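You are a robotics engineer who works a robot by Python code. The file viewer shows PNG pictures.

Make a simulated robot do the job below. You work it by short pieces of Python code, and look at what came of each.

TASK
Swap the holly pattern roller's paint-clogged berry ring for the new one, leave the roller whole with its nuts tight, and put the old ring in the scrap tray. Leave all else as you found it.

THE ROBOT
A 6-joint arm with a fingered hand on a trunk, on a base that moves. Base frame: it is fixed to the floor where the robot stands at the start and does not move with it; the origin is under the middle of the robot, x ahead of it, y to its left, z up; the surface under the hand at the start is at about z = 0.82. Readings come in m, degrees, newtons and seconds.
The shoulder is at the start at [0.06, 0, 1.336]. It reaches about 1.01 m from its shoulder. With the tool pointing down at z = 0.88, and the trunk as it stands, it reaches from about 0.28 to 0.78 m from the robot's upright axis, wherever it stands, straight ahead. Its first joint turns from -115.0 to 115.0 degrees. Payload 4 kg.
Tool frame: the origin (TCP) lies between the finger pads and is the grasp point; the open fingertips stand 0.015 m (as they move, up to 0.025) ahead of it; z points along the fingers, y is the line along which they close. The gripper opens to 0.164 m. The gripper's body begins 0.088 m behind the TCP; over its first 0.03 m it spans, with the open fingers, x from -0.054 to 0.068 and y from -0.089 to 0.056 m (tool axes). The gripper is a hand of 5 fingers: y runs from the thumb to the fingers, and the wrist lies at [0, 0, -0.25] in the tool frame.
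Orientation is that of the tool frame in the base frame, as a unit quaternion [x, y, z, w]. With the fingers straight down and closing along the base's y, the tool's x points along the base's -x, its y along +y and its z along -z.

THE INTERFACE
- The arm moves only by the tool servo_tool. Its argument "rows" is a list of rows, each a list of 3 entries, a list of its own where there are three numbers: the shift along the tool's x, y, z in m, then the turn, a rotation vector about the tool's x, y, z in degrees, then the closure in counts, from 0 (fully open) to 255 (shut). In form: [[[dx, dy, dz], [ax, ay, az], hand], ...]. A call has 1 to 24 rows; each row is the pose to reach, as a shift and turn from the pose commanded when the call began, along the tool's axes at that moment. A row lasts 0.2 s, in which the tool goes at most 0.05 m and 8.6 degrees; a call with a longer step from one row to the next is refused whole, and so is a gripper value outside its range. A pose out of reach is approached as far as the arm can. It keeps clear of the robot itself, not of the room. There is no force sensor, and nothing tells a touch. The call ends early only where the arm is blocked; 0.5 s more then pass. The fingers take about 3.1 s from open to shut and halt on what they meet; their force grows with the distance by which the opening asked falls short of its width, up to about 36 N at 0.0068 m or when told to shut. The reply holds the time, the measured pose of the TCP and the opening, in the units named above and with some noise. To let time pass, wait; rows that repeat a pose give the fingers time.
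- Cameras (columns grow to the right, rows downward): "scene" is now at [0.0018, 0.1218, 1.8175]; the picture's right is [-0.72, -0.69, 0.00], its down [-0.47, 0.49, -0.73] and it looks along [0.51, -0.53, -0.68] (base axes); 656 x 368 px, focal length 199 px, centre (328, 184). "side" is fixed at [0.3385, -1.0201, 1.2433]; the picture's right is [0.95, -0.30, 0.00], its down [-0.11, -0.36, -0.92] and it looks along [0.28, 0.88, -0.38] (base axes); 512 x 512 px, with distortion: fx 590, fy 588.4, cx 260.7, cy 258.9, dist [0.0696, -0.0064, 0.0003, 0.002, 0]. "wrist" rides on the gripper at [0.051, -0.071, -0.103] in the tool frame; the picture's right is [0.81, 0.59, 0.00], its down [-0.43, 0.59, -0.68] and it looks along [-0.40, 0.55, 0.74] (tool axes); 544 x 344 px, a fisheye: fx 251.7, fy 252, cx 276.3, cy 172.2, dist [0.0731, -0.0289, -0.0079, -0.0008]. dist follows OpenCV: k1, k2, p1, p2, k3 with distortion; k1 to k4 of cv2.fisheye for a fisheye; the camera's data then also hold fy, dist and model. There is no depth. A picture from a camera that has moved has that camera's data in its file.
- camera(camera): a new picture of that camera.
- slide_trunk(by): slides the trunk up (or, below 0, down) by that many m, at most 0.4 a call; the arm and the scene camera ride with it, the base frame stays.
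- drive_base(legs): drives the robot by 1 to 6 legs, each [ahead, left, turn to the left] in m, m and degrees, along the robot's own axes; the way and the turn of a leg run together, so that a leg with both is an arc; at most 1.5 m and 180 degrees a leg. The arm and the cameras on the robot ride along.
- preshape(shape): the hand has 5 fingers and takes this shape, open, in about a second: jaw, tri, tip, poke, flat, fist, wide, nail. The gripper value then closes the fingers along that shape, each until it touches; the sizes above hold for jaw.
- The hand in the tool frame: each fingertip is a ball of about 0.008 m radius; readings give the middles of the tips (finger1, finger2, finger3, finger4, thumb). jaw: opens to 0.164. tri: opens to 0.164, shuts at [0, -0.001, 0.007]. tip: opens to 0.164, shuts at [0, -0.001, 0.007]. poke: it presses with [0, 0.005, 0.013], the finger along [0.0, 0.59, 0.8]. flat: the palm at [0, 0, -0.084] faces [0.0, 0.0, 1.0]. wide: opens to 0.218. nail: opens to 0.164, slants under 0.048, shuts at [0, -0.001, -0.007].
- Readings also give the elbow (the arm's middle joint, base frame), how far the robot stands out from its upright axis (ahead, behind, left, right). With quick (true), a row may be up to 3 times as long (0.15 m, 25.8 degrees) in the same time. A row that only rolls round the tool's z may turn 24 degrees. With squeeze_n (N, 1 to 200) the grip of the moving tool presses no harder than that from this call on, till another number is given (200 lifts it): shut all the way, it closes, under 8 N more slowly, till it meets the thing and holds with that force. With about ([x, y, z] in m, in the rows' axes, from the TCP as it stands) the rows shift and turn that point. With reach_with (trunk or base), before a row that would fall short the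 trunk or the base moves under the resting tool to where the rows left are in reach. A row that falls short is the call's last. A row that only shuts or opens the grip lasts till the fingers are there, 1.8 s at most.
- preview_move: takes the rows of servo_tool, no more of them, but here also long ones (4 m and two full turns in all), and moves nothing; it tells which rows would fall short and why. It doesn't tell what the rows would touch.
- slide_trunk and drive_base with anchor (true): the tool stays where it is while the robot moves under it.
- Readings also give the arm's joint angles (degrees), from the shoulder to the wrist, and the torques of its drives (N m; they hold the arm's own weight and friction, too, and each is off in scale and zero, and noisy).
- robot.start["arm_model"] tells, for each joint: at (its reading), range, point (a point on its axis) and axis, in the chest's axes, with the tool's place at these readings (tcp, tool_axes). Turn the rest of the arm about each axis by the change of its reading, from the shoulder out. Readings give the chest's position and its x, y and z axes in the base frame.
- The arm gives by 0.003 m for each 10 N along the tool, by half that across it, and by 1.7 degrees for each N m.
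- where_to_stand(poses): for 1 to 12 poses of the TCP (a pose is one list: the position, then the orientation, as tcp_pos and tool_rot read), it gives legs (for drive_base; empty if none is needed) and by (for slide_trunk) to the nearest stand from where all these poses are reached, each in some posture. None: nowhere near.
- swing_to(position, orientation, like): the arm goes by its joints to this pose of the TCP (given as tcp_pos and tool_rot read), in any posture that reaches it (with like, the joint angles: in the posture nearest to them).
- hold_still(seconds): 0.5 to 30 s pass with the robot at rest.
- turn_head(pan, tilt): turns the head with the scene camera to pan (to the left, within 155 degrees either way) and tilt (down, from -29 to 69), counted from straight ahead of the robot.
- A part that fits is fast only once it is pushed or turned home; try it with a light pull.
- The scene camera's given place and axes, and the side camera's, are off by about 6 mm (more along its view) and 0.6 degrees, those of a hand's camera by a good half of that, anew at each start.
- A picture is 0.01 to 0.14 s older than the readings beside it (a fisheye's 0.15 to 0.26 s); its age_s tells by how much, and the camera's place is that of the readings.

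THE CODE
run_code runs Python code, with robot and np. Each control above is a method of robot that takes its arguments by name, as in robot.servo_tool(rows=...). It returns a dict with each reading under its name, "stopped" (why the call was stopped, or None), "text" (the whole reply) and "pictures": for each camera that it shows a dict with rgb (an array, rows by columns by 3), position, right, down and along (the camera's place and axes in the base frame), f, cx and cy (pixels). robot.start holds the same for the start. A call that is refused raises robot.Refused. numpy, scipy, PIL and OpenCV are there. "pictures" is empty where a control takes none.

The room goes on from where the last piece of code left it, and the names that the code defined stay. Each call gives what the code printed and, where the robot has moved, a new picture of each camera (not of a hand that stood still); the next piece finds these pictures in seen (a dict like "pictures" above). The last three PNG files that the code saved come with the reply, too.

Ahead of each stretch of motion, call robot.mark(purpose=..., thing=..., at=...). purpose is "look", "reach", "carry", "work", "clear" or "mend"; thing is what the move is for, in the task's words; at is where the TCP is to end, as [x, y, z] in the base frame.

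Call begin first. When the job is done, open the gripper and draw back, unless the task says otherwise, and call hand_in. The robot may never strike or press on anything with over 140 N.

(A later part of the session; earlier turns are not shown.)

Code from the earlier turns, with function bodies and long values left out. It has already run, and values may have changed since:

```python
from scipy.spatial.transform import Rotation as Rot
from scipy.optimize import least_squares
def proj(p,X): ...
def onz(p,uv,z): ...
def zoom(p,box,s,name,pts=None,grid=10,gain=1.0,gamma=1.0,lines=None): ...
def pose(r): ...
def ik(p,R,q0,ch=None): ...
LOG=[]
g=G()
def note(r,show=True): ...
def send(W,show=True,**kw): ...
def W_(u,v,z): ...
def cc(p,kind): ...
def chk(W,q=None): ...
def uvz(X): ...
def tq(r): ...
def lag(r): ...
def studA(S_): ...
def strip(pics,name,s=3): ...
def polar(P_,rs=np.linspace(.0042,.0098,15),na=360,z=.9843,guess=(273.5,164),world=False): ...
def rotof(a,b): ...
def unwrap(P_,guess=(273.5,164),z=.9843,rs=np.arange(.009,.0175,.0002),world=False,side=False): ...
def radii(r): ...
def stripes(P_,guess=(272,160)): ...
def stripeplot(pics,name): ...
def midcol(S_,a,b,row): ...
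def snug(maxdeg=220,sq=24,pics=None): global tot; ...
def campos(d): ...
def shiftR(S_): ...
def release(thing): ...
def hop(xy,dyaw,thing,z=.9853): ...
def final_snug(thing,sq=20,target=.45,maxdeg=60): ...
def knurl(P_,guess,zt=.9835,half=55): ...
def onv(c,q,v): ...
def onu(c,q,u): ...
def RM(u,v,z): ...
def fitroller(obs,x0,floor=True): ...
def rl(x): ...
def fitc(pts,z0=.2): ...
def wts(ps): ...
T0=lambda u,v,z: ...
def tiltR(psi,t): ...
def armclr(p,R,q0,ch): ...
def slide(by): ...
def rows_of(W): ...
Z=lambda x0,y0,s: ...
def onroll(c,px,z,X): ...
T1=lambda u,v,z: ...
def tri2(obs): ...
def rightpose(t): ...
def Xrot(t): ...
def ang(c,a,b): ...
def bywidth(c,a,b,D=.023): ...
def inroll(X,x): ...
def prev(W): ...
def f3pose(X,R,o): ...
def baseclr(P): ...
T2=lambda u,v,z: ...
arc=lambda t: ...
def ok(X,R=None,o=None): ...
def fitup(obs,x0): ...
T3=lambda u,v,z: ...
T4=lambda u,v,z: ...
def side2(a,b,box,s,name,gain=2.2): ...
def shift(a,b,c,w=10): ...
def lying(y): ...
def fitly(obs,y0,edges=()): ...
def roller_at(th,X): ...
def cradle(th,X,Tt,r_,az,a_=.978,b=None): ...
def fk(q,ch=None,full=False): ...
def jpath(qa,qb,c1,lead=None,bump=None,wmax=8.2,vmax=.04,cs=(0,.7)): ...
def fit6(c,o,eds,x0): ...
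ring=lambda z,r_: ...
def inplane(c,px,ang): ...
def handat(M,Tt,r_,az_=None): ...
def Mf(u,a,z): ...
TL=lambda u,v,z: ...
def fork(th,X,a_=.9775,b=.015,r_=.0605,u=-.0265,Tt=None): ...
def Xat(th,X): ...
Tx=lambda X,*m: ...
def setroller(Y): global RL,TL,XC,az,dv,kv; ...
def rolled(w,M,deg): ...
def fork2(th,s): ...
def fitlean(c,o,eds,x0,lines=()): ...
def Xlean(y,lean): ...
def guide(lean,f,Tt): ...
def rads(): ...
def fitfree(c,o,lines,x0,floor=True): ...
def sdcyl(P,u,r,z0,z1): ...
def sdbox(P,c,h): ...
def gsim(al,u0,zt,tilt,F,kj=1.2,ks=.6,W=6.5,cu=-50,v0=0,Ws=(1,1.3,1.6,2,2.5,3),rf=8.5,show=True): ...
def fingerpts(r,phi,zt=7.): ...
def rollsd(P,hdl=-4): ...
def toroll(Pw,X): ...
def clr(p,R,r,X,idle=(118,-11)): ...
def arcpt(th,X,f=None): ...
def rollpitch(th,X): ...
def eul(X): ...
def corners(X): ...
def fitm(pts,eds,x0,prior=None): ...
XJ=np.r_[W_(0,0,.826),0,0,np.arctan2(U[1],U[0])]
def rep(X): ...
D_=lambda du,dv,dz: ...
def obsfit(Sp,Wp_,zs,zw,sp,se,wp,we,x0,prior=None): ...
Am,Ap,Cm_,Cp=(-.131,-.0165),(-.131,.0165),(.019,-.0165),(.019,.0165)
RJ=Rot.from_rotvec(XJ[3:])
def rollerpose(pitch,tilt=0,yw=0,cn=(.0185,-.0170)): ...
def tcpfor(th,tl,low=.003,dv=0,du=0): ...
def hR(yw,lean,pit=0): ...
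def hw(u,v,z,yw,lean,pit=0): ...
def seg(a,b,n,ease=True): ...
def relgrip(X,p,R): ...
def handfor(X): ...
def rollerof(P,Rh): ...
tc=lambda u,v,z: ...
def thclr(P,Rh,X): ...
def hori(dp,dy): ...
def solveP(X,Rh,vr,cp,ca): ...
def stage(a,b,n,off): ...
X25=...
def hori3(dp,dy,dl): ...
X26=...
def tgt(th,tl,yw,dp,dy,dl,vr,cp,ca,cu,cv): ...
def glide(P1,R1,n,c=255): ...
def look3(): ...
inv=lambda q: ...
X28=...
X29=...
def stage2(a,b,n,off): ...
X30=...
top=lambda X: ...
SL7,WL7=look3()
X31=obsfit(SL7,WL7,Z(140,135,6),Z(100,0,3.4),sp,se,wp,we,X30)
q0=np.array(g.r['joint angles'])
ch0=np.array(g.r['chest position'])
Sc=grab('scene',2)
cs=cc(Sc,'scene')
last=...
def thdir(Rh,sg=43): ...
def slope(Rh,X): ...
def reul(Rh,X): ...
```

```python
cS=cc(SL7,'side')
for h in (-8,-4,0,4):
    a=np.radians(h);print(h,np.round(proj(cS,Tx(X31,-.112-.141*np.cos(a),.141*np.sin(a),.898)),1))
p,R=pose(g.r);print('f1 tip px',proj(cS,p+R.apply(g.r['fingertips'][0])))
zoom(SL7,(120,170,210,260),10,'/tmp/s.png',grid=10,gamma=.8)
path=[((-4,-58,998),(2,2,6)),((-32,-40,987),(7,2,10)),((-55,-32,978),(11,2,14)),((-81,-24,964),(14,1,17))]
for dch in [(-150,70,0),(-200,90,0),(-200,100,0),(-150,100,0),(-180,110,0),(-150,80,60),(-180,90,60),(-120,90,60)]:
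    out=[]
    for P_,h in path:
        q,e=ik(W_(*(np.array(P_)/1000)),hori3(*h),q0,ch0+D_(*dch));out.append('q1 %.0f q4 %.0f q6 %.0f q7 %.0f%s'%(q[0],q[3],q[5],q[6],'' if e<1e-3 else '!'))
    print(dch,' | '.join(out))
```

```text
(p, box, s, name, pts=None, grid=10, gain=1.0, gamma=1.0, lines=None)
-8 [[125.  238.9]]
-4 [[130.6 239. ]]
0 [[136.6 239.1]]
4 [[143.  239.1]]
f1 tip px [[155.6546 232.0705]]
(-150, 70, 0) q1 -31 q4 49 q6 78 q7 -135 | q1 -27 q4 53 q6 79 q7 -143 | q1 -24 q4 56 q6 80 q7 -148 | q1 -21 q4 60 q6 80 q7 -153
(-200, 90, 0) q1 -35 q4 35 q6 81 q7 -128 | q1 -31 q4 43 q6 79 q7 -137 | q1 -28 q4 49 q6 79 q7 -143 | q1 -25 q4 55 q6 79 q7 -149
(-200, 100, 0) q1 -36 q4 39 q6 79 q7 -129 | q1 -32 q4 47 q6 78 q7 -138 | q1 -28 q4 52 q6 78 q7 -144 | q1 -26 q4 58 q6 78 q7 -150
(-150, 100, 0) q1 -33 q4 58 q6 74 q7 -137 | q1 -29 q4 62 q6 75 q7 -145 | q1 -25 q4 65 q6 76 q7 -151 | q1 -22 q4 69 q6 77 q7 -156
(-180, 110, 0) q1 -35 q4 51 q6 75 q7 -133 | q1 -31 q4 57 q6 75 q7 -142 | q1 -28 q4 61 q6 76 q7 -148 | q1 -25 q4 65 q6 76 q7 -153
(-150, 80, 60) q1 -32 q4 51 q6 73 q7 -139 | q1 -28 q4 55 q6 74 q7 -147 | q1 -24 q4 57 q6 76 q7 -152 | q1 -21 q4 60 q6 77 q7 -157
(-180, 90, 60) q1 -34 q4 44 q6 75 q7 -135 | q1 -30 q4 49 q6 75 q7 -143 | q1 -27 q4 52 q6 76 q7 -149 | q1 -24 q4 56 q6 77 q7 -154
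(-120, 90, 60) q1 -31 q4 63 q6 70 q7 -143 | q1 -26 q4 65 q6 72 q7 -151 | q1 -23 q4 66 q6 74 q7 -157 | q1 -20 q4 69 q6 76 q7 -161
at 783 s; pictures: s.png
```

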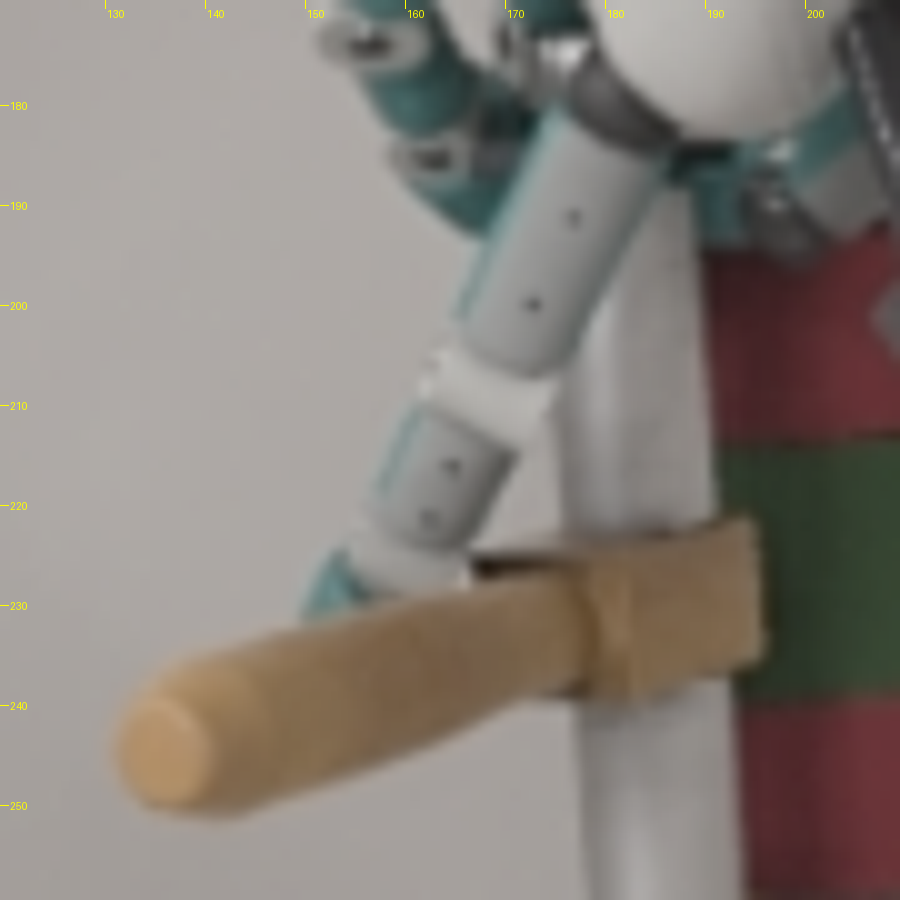

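```python
pb,Rb=pose(g.r)
robot.mark(purpose="mend",thing="holly pattern roller",at=[float(x) for x in pb])
r=robot.drive_base(legs=[[0.059,-0.170,0]],anchor=True);note(r)
pa,Ra_=pose(r);print(r['text']);print(uvz(pa),np.round(np.degrees((Ra_*Rb.inv()).as_rotvec()),1))
SL8,WL8=look3()
```

```text
t 787.4 stop None tcp [ 0.4987 -0.0817  0.9845] err mm [ 0.3  3.1 -0.8] rot err [0.1 0.1 0.2] yaw 57.6 open 0.0
  q [-26.3, 50.8, 0.0, 76.3, 50.9, 67.9, -153.2] tq [1.36, -28.76, 1.18, -12.86, 1.65, 0.97, -0.51] chest z 1.1785
  tips [[88.5, -28.7, 4.6], [5.2, 4.3, 5.4], [-4.8, 2.4, 8.3], [-89.2, -28.8, 4.8], [-0.3, -4.3, 5.8]]
time_s: 787.4
tcp_pos: [0.4987, -0.0817, 0.9845]
tool_rot: [-0.371, 0.842, 0.387, 0.057]
opening: 0.0
shape: tri
fingertips: [[0.0885, -0.0287, 0.0046], [0.0052, 0.0043, 0.0054], [-0.0048, 0.0024, 0.0083], [-0.0892, -0.0288, 0.0048], [-0.0003, -0.0043, 0.0058]]
joint angles: [-26.3, 50.8, 0.0, 76.3, 50.9, 67.9, -153.2]
joint torques: [1.36, -28.76, 1.18, -12.86, 1.65, 0.97, -0.51]
elbow: [0.2031, -0.3235, 1.3707]
trunk travel left (down, up): [-0.707, 0.283]
robot x, y, heading: [-0.1447, -0.3657, -14.8]
stands out: [0.695, 0.332, 0.52, 0.31]
chest position: [-0.1433, -0.3642, 1.1785]
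chest axes: [[0.9652, -0.2615, -0.0022], [0.2615, 0.9652, -0.0025], [0.0028, 0.0019, 1.0]]
head pan, tilt: [8.0, 50.0]
[-63.9 -47.  984.5] [0. 0. 0.]
[-63.9 -47.  984.5]
at 787 s; pictures: scene, wrist, side, s.png, w.png, s2.png
```

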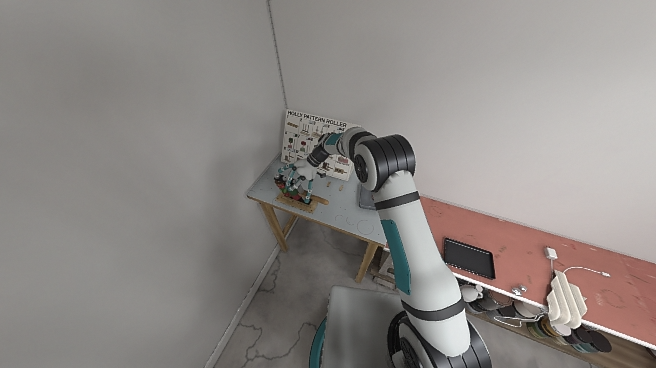

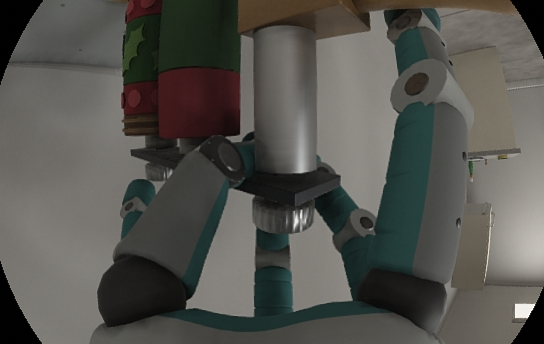

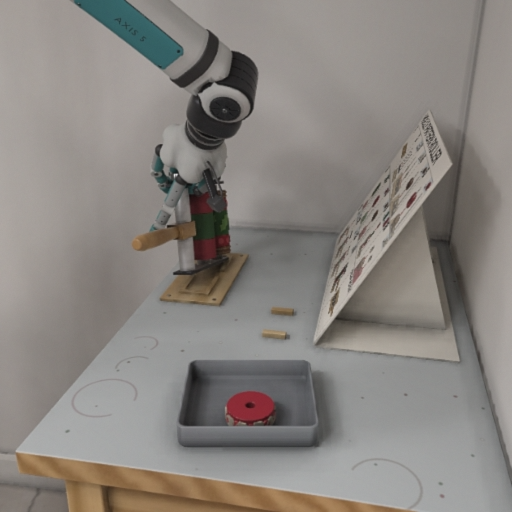

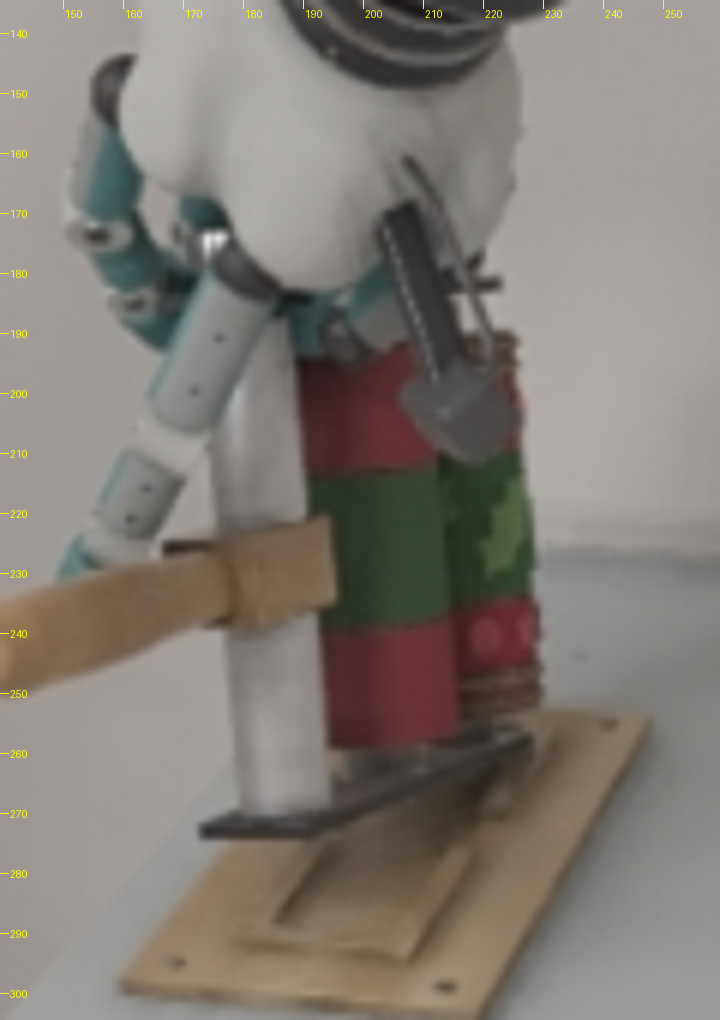

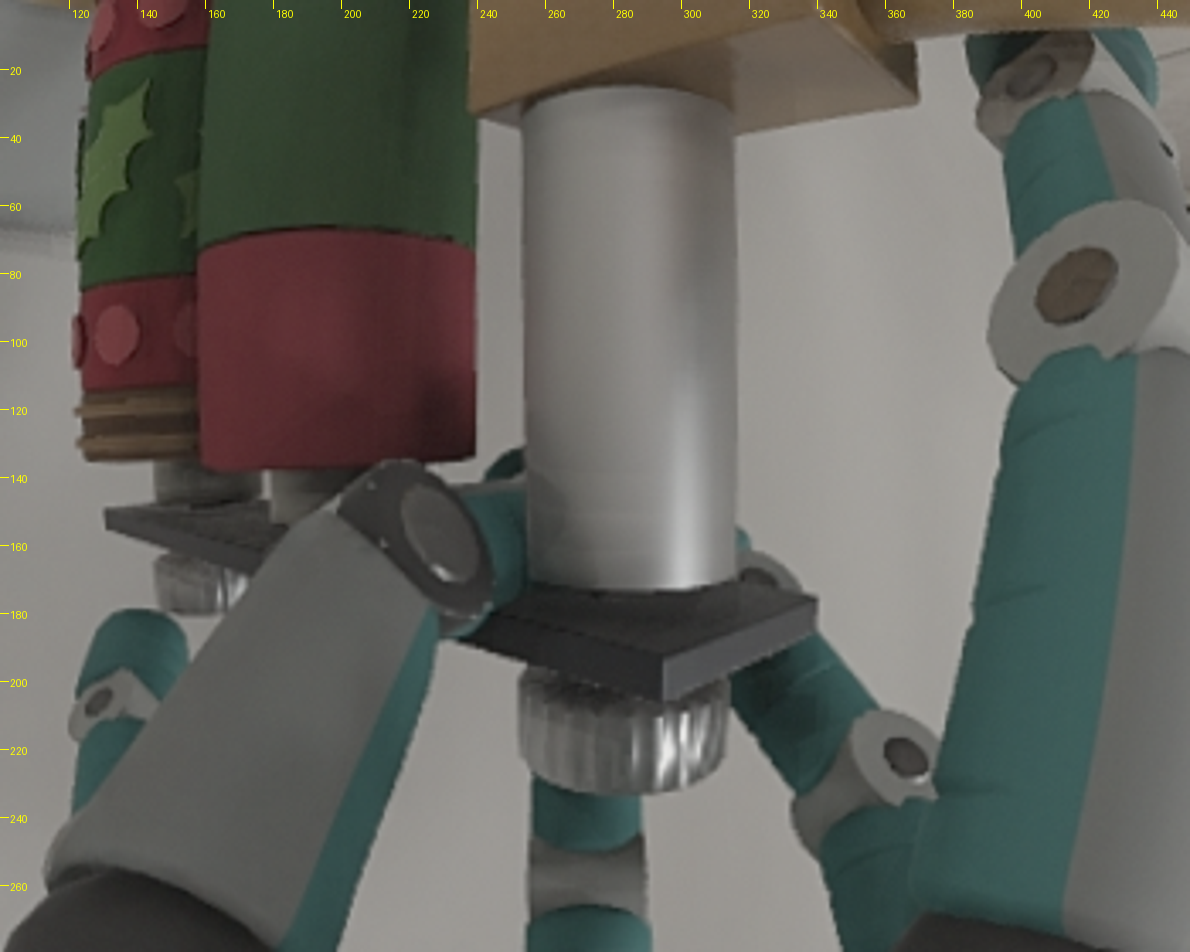

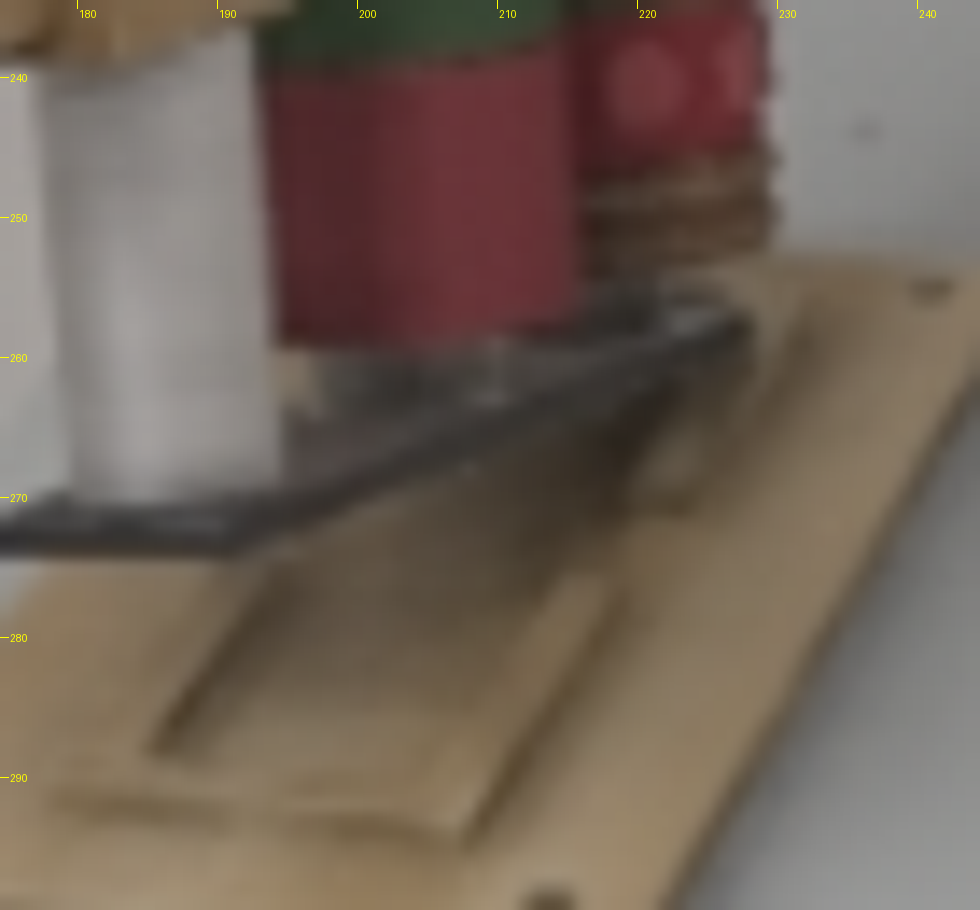

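```python
import re
for k in sorted([k for k in globals() if re.fullmatch(r'X(2\d|3\d)\w*',k)]):
    X=globals()[k];R=Rot.from_rotvec(XJ[3:]).inv()*Rot.from_rotvec(X[3:])
    print(k,'tilt,yaw,pitch',np.round(R.as_euler('XZY',degrees=True),1),[np.round(uvz(Tx(X,u,v,.826)),1).tolist() for u,v in ((.019,-.0165),(.019,.0165),(-.131,-.0165))])
def hpar(R):
    s=least_squares(lambda y:(hori3(*y)*R.inv()).as_rotvec(),[5,0,5]);return np.round(s.x,1)
for L in LOG[-22:]:
    p,R=pose(L);print(L['time_s'],uvz(p),hpar(R),L['joint torques'][1],np.round(np.array(L['fingertips'][4])*1000))
```

```text
X20 tilt,yaw,pitch [-33.9 -17.5  38. ] [[-7.2, 89.8, 833.6], [-17.1, 115.9, 851.2], [-120.0, 8.8, 890.4]]
X21 tilt,yaw,pitch [-21.6   1.5  60.5] [[-82.0, 39.3, 856.1], [-81.1, 69.9, 868.2], [-155.7, -7.0, 978.2]]
X22 tilt,yaw,pitch [-7.8 -8.8 32.6] [[18.1, 14.2, 849.5], [13.0, 46.5, 853.9], [-106.8, -16.0, 927.1]]
X23 tilt,yaw,pitch [-9.1 -2.8 31.3] [[18.7, -13.0, 828.9], [17.1, 19.5, 834.1], [-109.4, -31.5, 904.7]]
X24 tilt,yaw,pitch [-10.1  -4.2  31.8] [[14.5, -16.7, 827.9], [12.0, 15.7, 833.7], [-112.7, -39.9, 904.0]]
X25 tilt,yaw,pitch [-4.5  3.5 21.3] [[13.6, -13.9, 827.4], [15.6, 18.9, 830.0], [-125.9, -9.7, 882.4]]
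X26 tilt,yaw,pitch [-7.1  4.  19.9] [[15.6, -9.5, 827.0], [17.9, 23.2, 831.1], [-125.1, -5.9, 878.8]]
X27 tilt,yaw,pitch [-7.4 -6.3 30.2] [[16.5, -2.1, 828.9], [12.9, 30.4, 833.1], [-112.4, -25.9, 901.9]]
X28 tilt,yaw,pitch [-8.6 -6.5 30.7] [[17.3, -13.7, 826.6], [13.6, 18.7, 831.5], [-110.9, -39.6, 900.0]]
X29 tilt,yaw,pitch [-6.8 -5.1 20.6] [[15.0, -16.2, 825.4], [12.1, 16.4, 829.3], [-124.8, -34.8, 876.4]]
X30 tilt,yaw,pitch [-4.1  1.9 11.6] [[15.8, -12.4, 828.0], [16.9, 20.5, 830.3], [-131.0, -9.6, 858.5]]
X31 tilt,yaw,pitch [-6.7 -7.5 13. ] [[3.2, -9.2, 827.9], [-1.1, 23.3, 831.8], [-141.7, -32.1, 859.1]]
720.6 [ -13.8  -21.6 1001.4] [-25.1  -6.5 -22.7] -32.04 [ 0.  9. -1.]
721.6 [ -14.   -21.2 1001.6] [-25.1  -6.7 -22.8] -31.53 [ 0.  9. -1.]
725.8 [ -14.1  -21.4 1001.7] [-25.2  -6.3 -22.7] -31.65 [ 0.  8. -1.]
730.3 [ -13.4  -21.8 1004. ] [-25.1  -6.3 -23. ] -30.78 [0. 2. 4.]
733.8 [ -13.4  -21.3 1003.8] [-24.7  -6.6 -23.1] -30.82 [ 1. -7.  8.]
741.7 [   3.7  -19.9 1018.1] [-0.1 -8.   0.6] -33.86 [-1. -4.  8.]
751.6 [   4.7  -21.  1017.8] [ 0.1 -8.1  0.7] -32.97 [ 0. -6.  8.]
755.7 [ -1.1 -51.3 998.5] [ 0.  -0.3  0.7] -32.74 [ 0. -6.  8.]
760.6 [ -0.8 -61.1 994.7] [ 0.  -0.3  0.7] -30.36 [ 1. -5.  7.]
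763.4 [-25.1 -29.  986.1] [ 4.7 -1.1 -0.1] -26.37 [ 0. -1.  4.]
766.6 [-31.9 -40.4 986. ] [ 5.  -1.8  5.4] -28.24 [-0. -3.  6.]
767.6 [-32.  -40.6 986.3] [ 5.  -1.8  5.4] -28.52 [-0. -3.  6.]
770.2 [ -2.2 -39.4 998. ] [ 2.  -1.1  5.5] -29.31 [-0. -4.  6.]
771.2 [ -2.2 -39.5 998. ] [ 2.  -1.1  5.5] -29.78 [-0. -4.  6.]
773.3 [ -4.2 -57.9 995.3] [1.7 2.2 5.6] -29.69 [ 0. -4.  6.]
775.2 [ -4.2 -60.4 996. ] [1.7 2.3 5.6] -27.82 [ 0. -4.  6.]
777.4 [-31.8 -47.9 987.4] [ 7.  -1.1  6. ] -26.46 [-0. -3.  6.]
778.1 [-31.8 -47.8 987.4] [ 7.  -1.1  6. ] -26.94 [-0. -3.  6.]
780.5 [-48.3 -24.3 982.8] [11.  -0.8  9.1] -28.37 [ 0. -4.  7.]
781.2 [-48.4 -24.4 982.4] [11.  -0.8  9.1] -28.25 [-0. -3.  6.]
783.2 [-66.  -45.9 983. ] [11.  -0.8  9.1] -27.19 [-0. -4.  6.]
787.4 [-63.9 -47.  984.5] [11.  -0.8  9.1] -28.76 [-0. -4.  6.]
at 787 s; pictures: none, as the robot has not moved
```

```python
pm,Rm=pose(g.r);off=D_(-.7,0,1.8);g.p=pm+off
T28=W_(-.0042,-.0579,.9953);C28=Tx(X28,.019,-.0165,.826);R28=hori3(1.7,2.2,5.6)
def hang(Cuvz,Rh):
    dR=Rh*R28.inv();return W_(*(np.array(Cuvz)/1000))+dR.apply(T28-C28)
Rh=hori3(2,5,8.5)
Ca=Tx(X31,.019,-.0165,.826)
Pa=hang((5,-10,828.5),Rh);Pb=hang((14,-18,828.5),Rh)
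print(uvz(Pa),uvz(Pb))
# arc about the nose from the present pose to Pa
a0=pm-Ca;a1=Pa-Ca;W=[];rv=(Rh*g.R.inv()).as_rotvec();n=11
for k in range(1,n+1):
    f=.5-.5*np.cos(np.pi*k/n);d=a0+(a1-a0)*f;d*=((1-f)*np.linalg.norm(a0)+f*np.linalg.norm(a1))/np.linalg.norm(d)
    W.append((Ca+d+off+D_(0,0,.5*f),Rot.from_rotvec(rv*f)*g.R,255))
for k in range(1,6):
    f=.5-.5*np.cos(np.pi*k/5);W.append((Pa+(Pb-Pa)*f+off+D_(0,0,.5),Rh,255))
chk(W)
robot.mark(purpose="mend",thing="holly pattern roller",at=[float(x) for x in Pb])
r=send(W)
SL9,WL9=look3()
```

```text
[-20.3 -44.4 999. ] [-11.3 -52.4 999. ]
rows 16 q min [ -32.   51.    0.   53.   40.   68. -153.] max [ -26.   61.    0.   76.   51.   80. -138.] end [ -32.   61.    0.   53.   40.   80. -138.]
t 790.8 stop None tcp [ 0.5186 -0.0346  0.9983] err mm [-0.9 -0.8 -3. ] rot err [ 0.3  0.4 -0.1] yaw 58.7 open 0.0
  q [-31.7, 60.8, 0.0, 53.1, 40.6, 79.5, -138.5] tq [-0.15, -30.63, 1.37, -13.87, 1.84, 0.51, -0.53] chest z 1.1785
  tips [[89.7, -28.7, 4.7], [5.2, 4.3, 5.4], [-4.5, 2.6, 8.3], [-89.2, -28.8, 4.8], [-0.3, -4.3, 5.8]]
[-13.1 -52.9 998.3]
at 791 s; pictures: scene, wrist, side, s.png, w.png, s2.png
```

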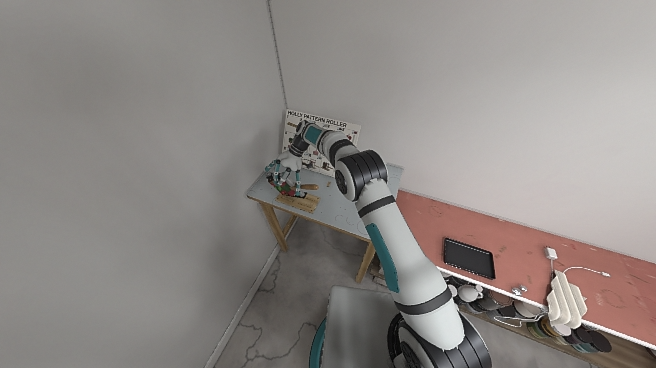

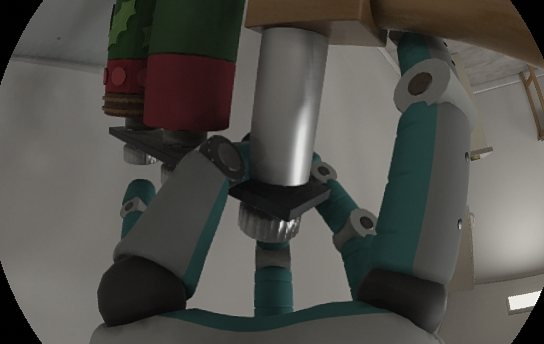

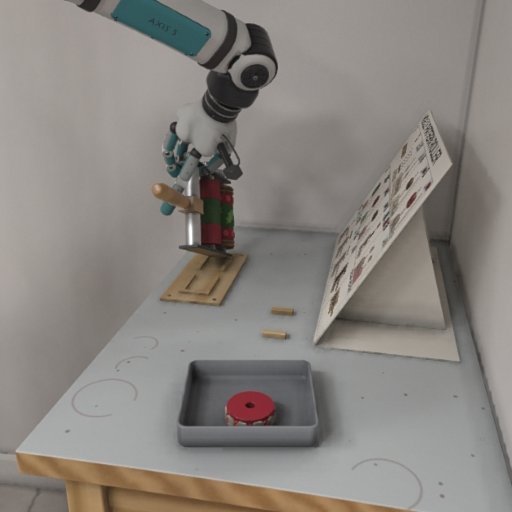

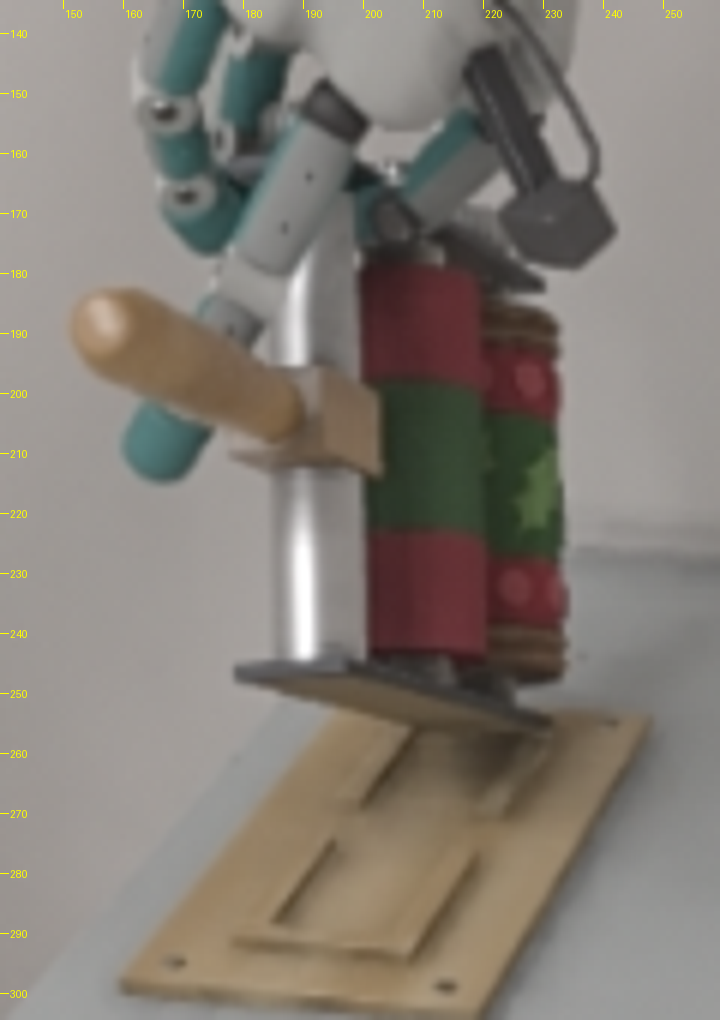

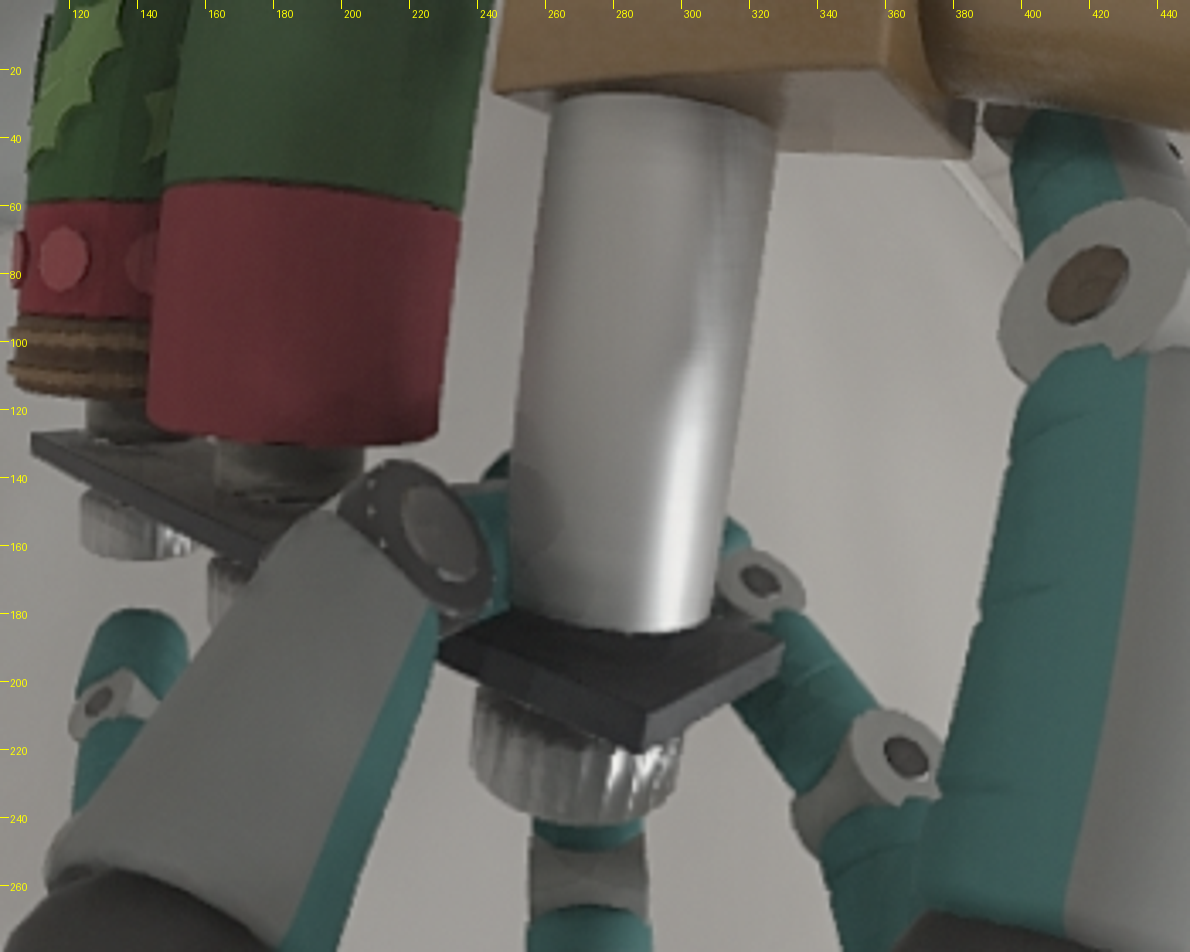

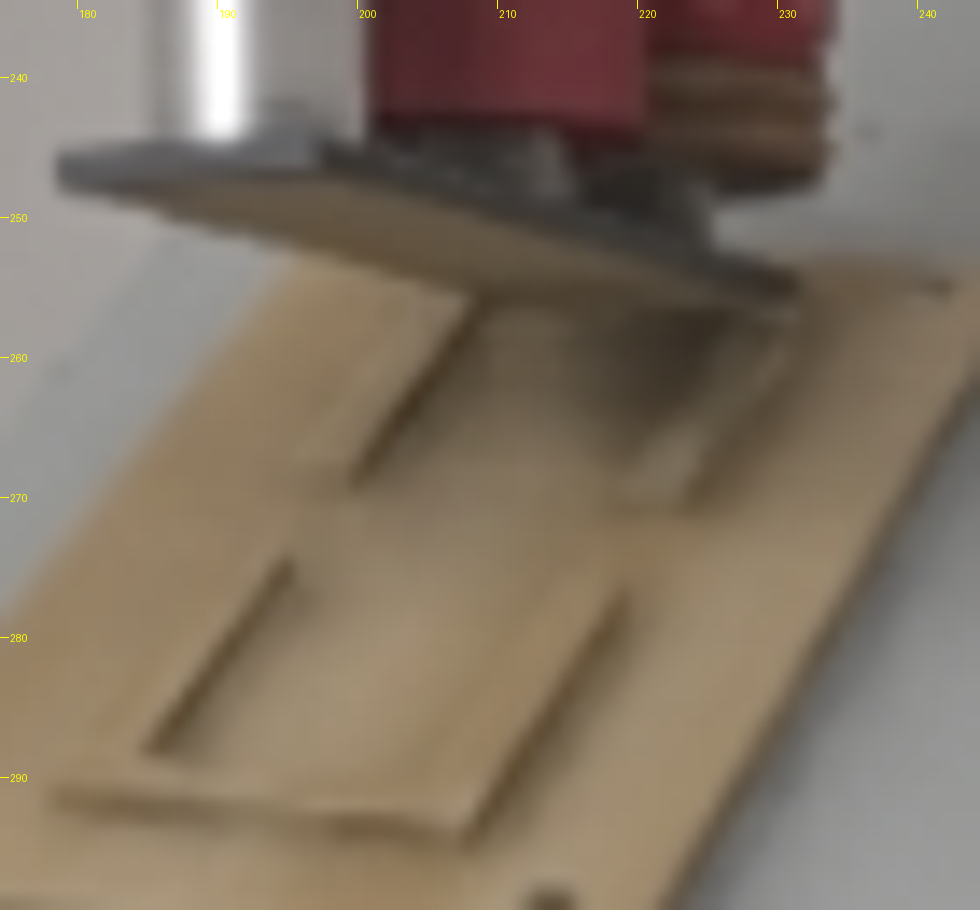

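```python
sp=[(Am+(.826,),(236,678)),(Ap+(.826,),(352,676)),(Cp+(.826,),inv((797,303)))]
se=[(-.112,(273,520)),(-.112,(272,640)),(-.112,(361,500)),(-.112,(366,640)),(-.052,(481,300)),(-.052,(487,630)),(0,(558,360)),(0,(565,640))]
wp=[(Am+(.964,),(784,643)),(Am+(.968,),(779,678)),(Ap+(.964,),(646,712)),(Ap+(.968,),(641,753)),(Cp+(.964,),(31,433))]
we=[(-.112,(547,150)),(-.112,(511,570)),(-.112,(773,200)),(-.112,(714,590)),(-.052,(175,50)),(-.052,(148,400)),(-.052,(481,100)),(-.052,(441,400)),(0,(38,100)),(0,(20,300))]
X32=obsfit(SL9,WL9,Z(140,135,6),Z(100,0,3.4),sp,se,wp,we,X28)
p,R=pose(g.r);print(thclr(p,R,X32),slope(R,X32));print(clr(p,R,5,X32,(93,5)))
cS=cc(SL9,'side')
for h in (-4,0,4):
    for Lh in (.141,.16):
        a=np.radians(h);print(h,Lh,np.round(proj(cS,Tx(X32,-.112-Lh*np.cos(a),Lh*np.sin(a),.898)),1),np.round(proj(cS,Tx(X31,-.112-Lh*np.cos(a),Lh*np.sin(a),.898)),1))
print('pocket corners px',np.round(proj(cS,[Tx(XJ,u,v,z_) for u,v,z_ in((.019,-.0165,.826),(.019,.0165,.826),(.019,.0165,.830),(-.131,-.0165,.826),(-.131,.0165,.826))]),1))
print('nose px',np.round(proj(cS,[Tx(X32,.019,v,.826) for v in (-.0165,.0165)]),1))
```

```text
[ 0.1  0.6 -1.4 -1.7 -0.3  0.   1.1 -0.6  0.8 -1.1  0.6  0.2  0.3  0.   0.2  0.4  0.8  1.3 -1.1 -0.1  0.1  0.5 -0.1  0.7 -0.3 -1.9  0.3  1.   0.7
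 -0.4  0.6  0.7 -0.1 -0.7]
yaw,pitch,roll [ -8.7  27.  -10.8]  edge-first (XZY) [-9.7 -3.7 28. ]
corners C-,C+,A-,A+ [[16.9, -8.0, 826.2], [14.8, 24.4, 831.8], [-115.2, -28.3, 894.3], [-117.3, 4.2, 899.8]]
tcp uvz [-13.1 -52.9 998.3] in roller [-91.6 -29.9 967.8] tips [[-145.0, -32.0, 890.0], [-94.0, -38.0, 965.0], [-84.0, -37.0, 969.0], [-13.0, 5.0, 1005.0], [-87.0, -31.0, 963.0]]
(np.float64(-4.182099806059377), np.float64(-0.6250864355974315), np.float64(7.0701564030162665)) [10.1  6.4]
['f1 handle -6', 'f2 plate 13', 'f3 plate 11', 'f4 nC 11', 'th plate -4']
-4 0.141 [[145.  187.8]] [[130.6 239. ]]
-4 0.16 [[137.4 185. ]] [[122.  240.8]]
0 0.141 [[151.  187.1]] [[136.6 239.1]]
0 0.16 [[144.3 184.2]] [[129.  240.9]]
4 0.141 [[157.3 186.5]] [[143.  239.1]]
4 0.16 [[151.6 183.5]] [[136.3 240.9]]
pocket corners px [[210.7 256.5]
 [227.8 257.9]
 [227.7 255.9]
 [184.8 290.5]
 [204.2 292.3]]
nose px [[214.7 257.1]
 [231.3 256.2]]
at 791 s; pictures: none, as the robot has not moved
```

```python
P0=g.p.copy();W=[]
for du,dv,dz in [(-1,-1,1),(-2.5,-4,1.5),(-3.5,-8,1.5),(-3.5,-11,1),(-3.5,-12,.5),(-3.5,-12,-.5),(-3.5,-12,-2)]:
    W.append((P0+D_(du,dv,dz),g.R,255))
chk(W)
robot.mark(purpose="mend",thing="holly pattern roller",at=[float(x) for x in W[-1][0]])
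r=send(W)
SL10,WL10=look3()
```

```text
rows 7 q min [ -32.   58.    0.   54.   40.   78. -139.] max [ -32.   60.    0.   57.   41.   79. -138.] end [ -32.   58.    0.   57.   41.   78. -139.]
t 792.7 stop None tcp [ 0.5059 -0.0313  0.9957] err mm [-1.5 -0.3 -3.6] rot err [-0.1  0.6  0.1] yaw 58.6 open 0.0
  q [-32.3, 58.8, 0.0, 56.9, 40.6, 78.0, -139.1] tq [-0.29, -30.65, 1.15, -14.44, 2.25, 0.09, -0.75] chest z 1.1785
  tips [[88.1, -26.7, 6.5], [5.2, 4.3, 5.4], [-4.8, 3.6, 9.0], [-89.2, -28.8, 4.8], [0.2, -5.5, 7.0]]
[-16.5 -65.5 995.7]
at 793 s; pictures: scene, wrist, side, s.png, w.png, s2.png
```

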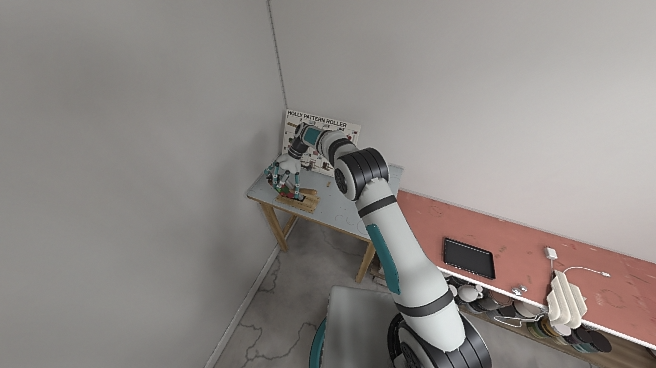

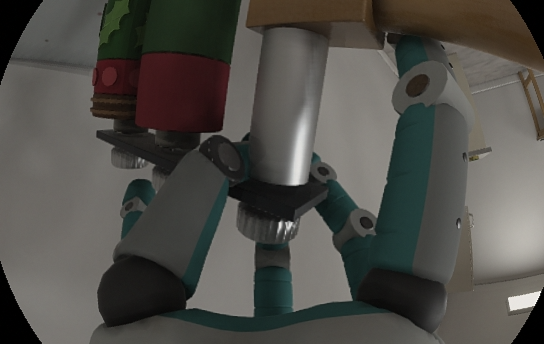

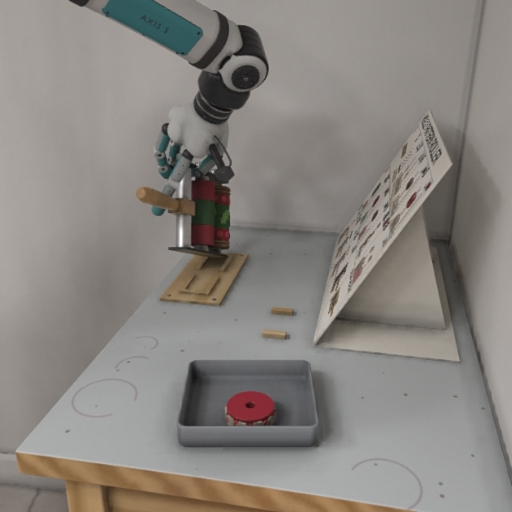

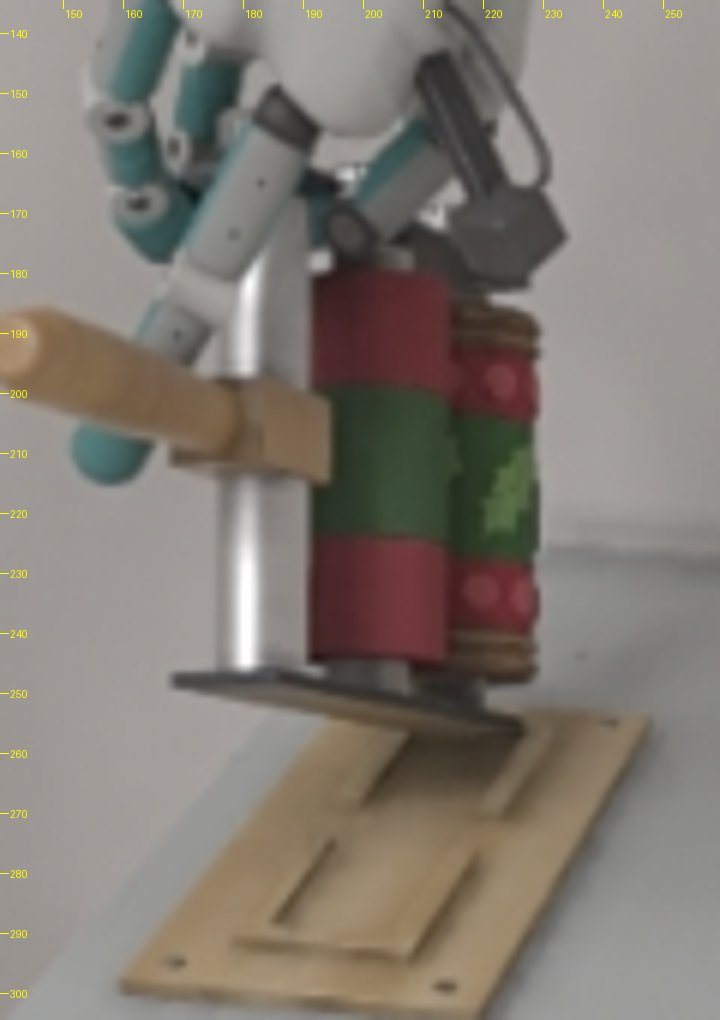

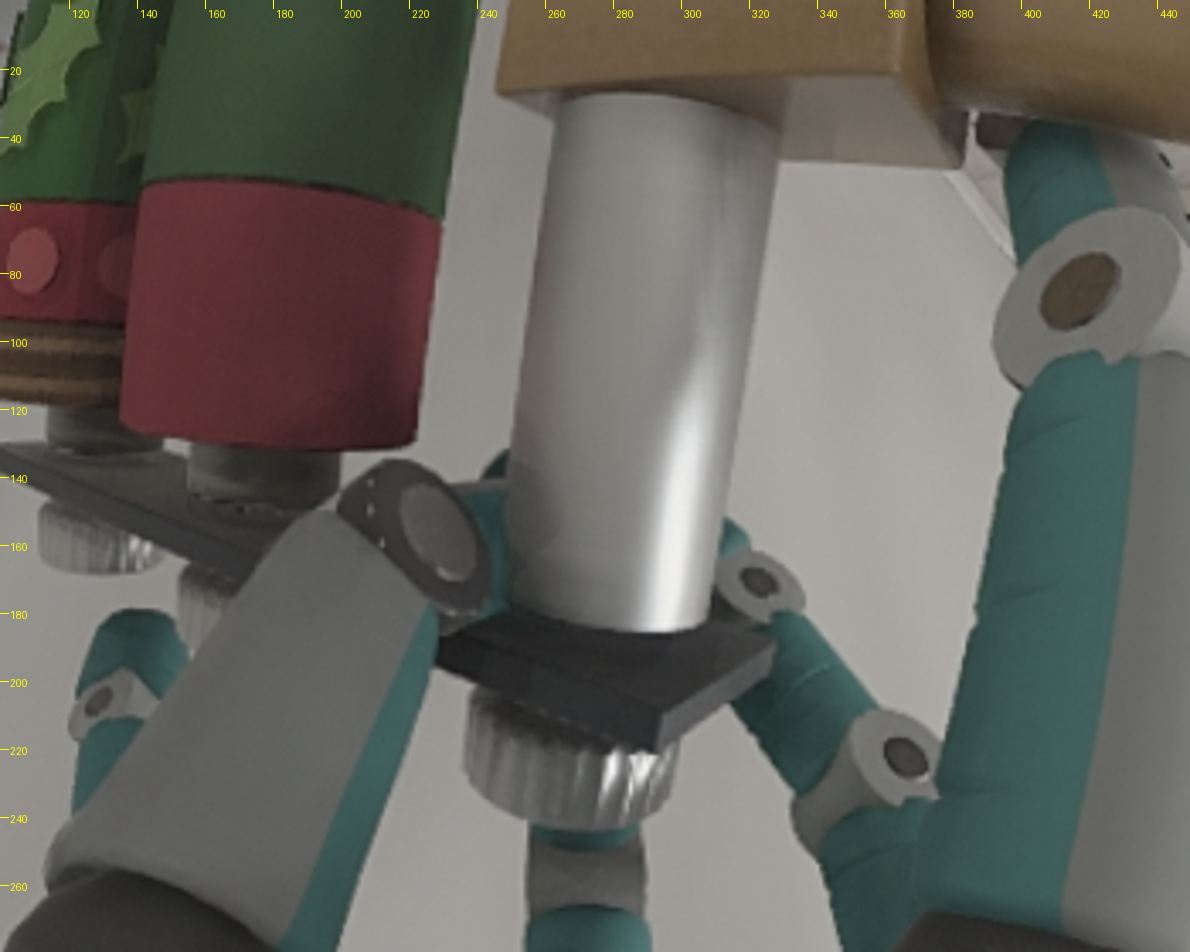

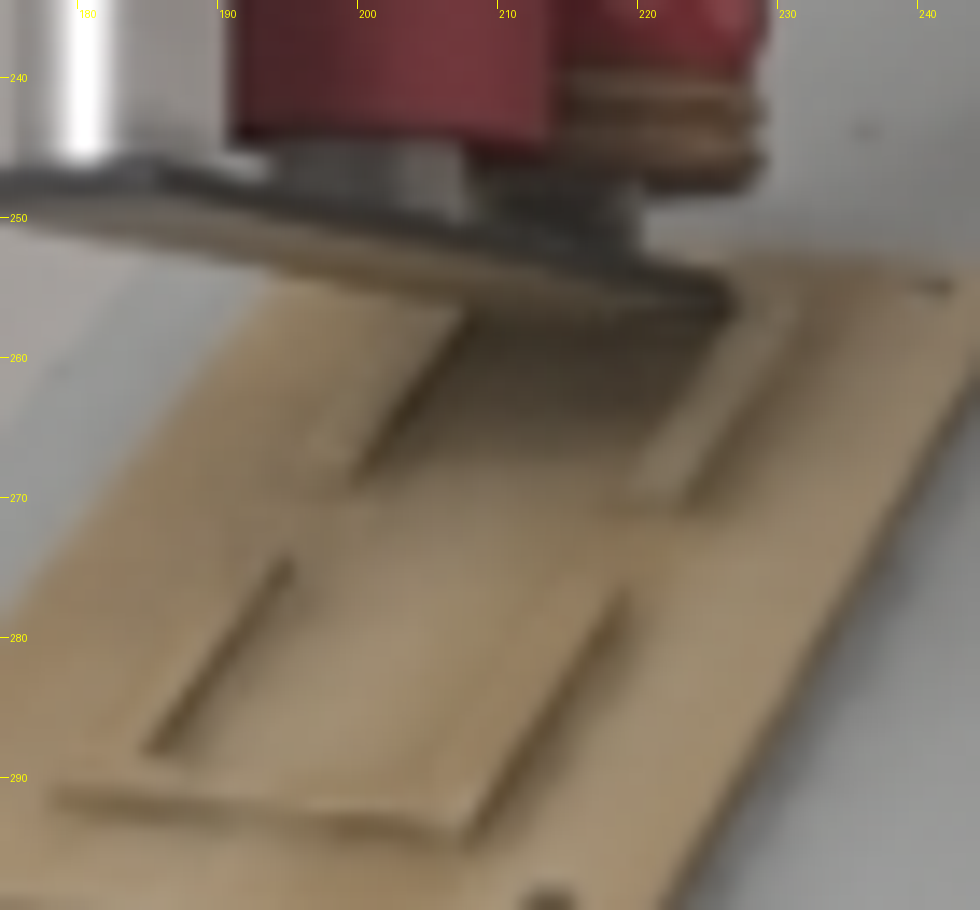

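```python
sp=[(Am+(.826,),(173,686)),(Ap+(.826,),(281,684)),(Cp+(.826,),inv((733,315)))]
se=[(-.112,(218,520)),(-.112,(217,640)),(-.112,(309,500)),(-.112,(310,640)),(-.052,(447,300)),(-.052,(446,630)),(0,(537,360)),(0,(537,650))]
wp=[(Am+(.964,),(775,641)),(Am+(.968,),(771,677)),(Ap+(.964,),(661,715)),(Ap+(.968,),(656,753))]
we=[(-.112,(552,150)),(-.112,(511,570)),(-.112,(776,200)),(-.112,(714,590)),(-.052,(152,50)),(-.052,(120,400)),(-.052,(461,100)),(-.052,(419,400))]
X33=obsfit(SL10,WL10,Z(140,135,6),Z(100,0,3.4),sp,se,wp,we,X32)
p,R=pose(g.r);print(thclr(p,R,X33),slope(R,X33));print(clr(p,R,5,X33,(93,5)))
for nm,X,Rh_ in (('X29',X29,hori3(7,-1.1,6)),('X30',X30,hori3(11,-.8,9.1)),('X31',X31,hori3(11,-.8,9.1)),('X28',X28,R28),('X25',X25,hori3(4.7,-1.1,-.1)),('X26',X26,hori3(5,-1.8,5.4)),('X33',X33,R)):
    RX=Rot.from_rotvec(X[3:]);Rs=Rot.from_rotvec(XJ[3:])*RX.inv()*Rh_
    print(nm,slope(Rh_,X),'hand at seat',hpar(Rs))
```

```text
[ 0.3 -1.1 -0.1 -1.8 -0.5 -0.3  1.2 -0.5  0.8 -1.2  1.  -1.1  0.6 -0.9  1.1  0.4 -0.8  0.4 -1.3  0.4 -1.1  0.6 -0.1 -1.9  0.3  1.1  1.8  0.1 -0.2
  0.3]
yaw,pitch,roll [-13.1  26.1 -10.6]  edge-first (XZY) [-9.6 -8.3 27.9]
corners C-,C+,A-,A+ [[16.0, -15.7, 825.6], [11.3, 16.5, 831.1], [-115.1, -46.2, 891.7], [-119.9, -14.0, 897.1]]
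tcp uvz [-16.5 -65.5 995.7] in roller [-94.5 -32.3 965.1] tips [[-147.0, -29.0, 889.0], [-97.0, -40.0, 962.0], [-88.0, -41.0, 966.0], [-13.0, -5.0, 1003.0], [-89.0, -34.0, 958.0]]
(np.float64(-1.6748849342923533), np.float64(-1.4798035443252964), np.float64(8.171983457385497)) [5.9 4. ]
['f1 handle -11', 'f2 plate 14', 'f3 plate 14', 'f4 nC 9', 'th plate -2']
X29 [17.8  3. ] hand at seat [26.2  8.1 10.7]
X30 [25.3  3.5] hand at seat [22.8  0.  13.5]
X31 [15.5  4.4] hand at seat [21.6  9.8 14.1]
X28 [11.9  2.7] hand at seat [30.8 14.6  8.1]
X25 [28.5 -2.1] hand at seat [26.2 -2.7  5.8]
X26 [27.   4.6] hand at seat [25.3 -1.2 13.7]
X33 [5.9 4. ] hand at seat [27.1 20.2 10.9]
at 793 s; pictures: none, as the robot has not moved
```

```python
def rigid(X0,P0,R0,tl,yw,th,dC=(0,0,0),slip=0):
    C=Tx(X0,.019,-.0165,.826);RX0=Rot.from_rotvec(X0[3:]);RX1=RJ*Rot.from_euler('XZY',[tl,yw,th],degrees=True);dR=RX1*RX0.inv()
    P=C+D_(*dC)+dR.apply(P0-C);R=dR*R0
    if slip:
        t=thdir(R);c=P+R.apply([0,-.024,-.017]);S=Rot.from_rotvec(-t*np.radians(slip));P=c+S.apply(P-c);R=S*R
    return P,R
pm,Rm=pose(g.r);q0=np.array(g.r['joint angles']);ch0=np.array(g.r['chest position'])
for a in [(-9.6,-8.3,27.9),(-2,-8,22),(-2,-8,18),(-3,-8,18),(-2,-4,15),(-2,0,10),(-1,0,0)]:
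    for s in (0,5,-5):
        P,R=rigid(X33,pm,Rm,*a,slip=s);q,e=ik(P,R,q0,ch0);print(a,s,uvz(P),hpar(R),np.round(q[[3,5,6]]))
```

```text
(-9.6, -8.3, 27.9) 0 [-16.6 -65.4 995.7] [1.7 5.  9. ] [  57.   78. -139.]
(-9.6, -8.3, 27.9) 5 [-17.1 -65.5 995.6] [6.3 6.4 7.2] [  62.   74. -146.]
(-9.6, -8.3, 27.9) -5 [-16.1 -65.3 995.8] [-2.9  3.5 10.7] [  52.   82. -133.]
(-2, -8, 22) 0 [-34.4 -44.7 996.2] [ 7.2  7.1 15.2] [  54.   84. -145.]
(-2, -8, 22) 5 [-34.9 -44.8 996. ] [11.9  8.3 13.3] [  59.   81. -152.]
(-2, -8, 22) -5 [-34.  -44.5 996.3] [ 2.5  5.7 17. ] [  48.   88. -139.]
(-2, -8, 18) 0 [-46.2 -46.2 992. ] [11.   8.2 14.1] [  61.   81. -152.]
(-2, -8, 18) 5 [-46.6 -46.3 991.8] [15.8  9.3 12.1] [  64.   79. -159.]
(-2, -8, 18) -5 [-45.7 -46.  992.2] [ 6.3  7.  16. ] [  56.   84. -146.]
(-3, -8, 18) 0 [-46.2 -49.1 991.4] [11.   8.2 13.1] [  62.   80. -153.]
(-3, -8, 18) 5 [-46.6 -49.2 991.2] [15.8  9.3 11.1] [  66.   78. -159.]
(-3, -8, 18) -5 [-45.7 -48.9 991.6] [ 6.3  7.  15. ] [  58.   83. -147.]
(-2, -4, 15) 0 [-56.4 -42.2 988.5] [12.8 12.9 13.5] [  59.   84. -157.]
(-2, -4, 15) 5 [-56.8 -42.3 988.2] [17.8 13.9 11.4] [  62.   82. -164.]
(-2, -4, 15) -5 [-55.9 -42.2 988.7] [ 7.9 11.7 15.4] [  55.   87. -151.]
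(-2, 0, 10) 0 [-71.6 -36.9 981.6] [16.8 18.1 12.3] [  58.   87. -165.]
(-2, 0, 10) 5 [-72.1 -37.  981.3] [21.9 18.9 10. ] [  62.   85. -171.]
(-2, 0, 10) -5 [-71.2 -36.8 981.9] [11.7 17.  14.3] [  55.   89. -159.]
(-1, 0, 0) 0 [-97.5 -33.9 964.4] [27.1 20.2  9.9] [  65.   86. -179.]
(-1, 0, 0) 5 [-97.9 -33.9 964. ] [32.4 20.7  7.5] [  67.   85. -185.]
(-1, 0, 0) -5 [-97.1 -33.8 964.7] [21.9 19.5 12.1] [  63.   87. -174.]
at 793 s; pictures: none, as the robot has not moved
```

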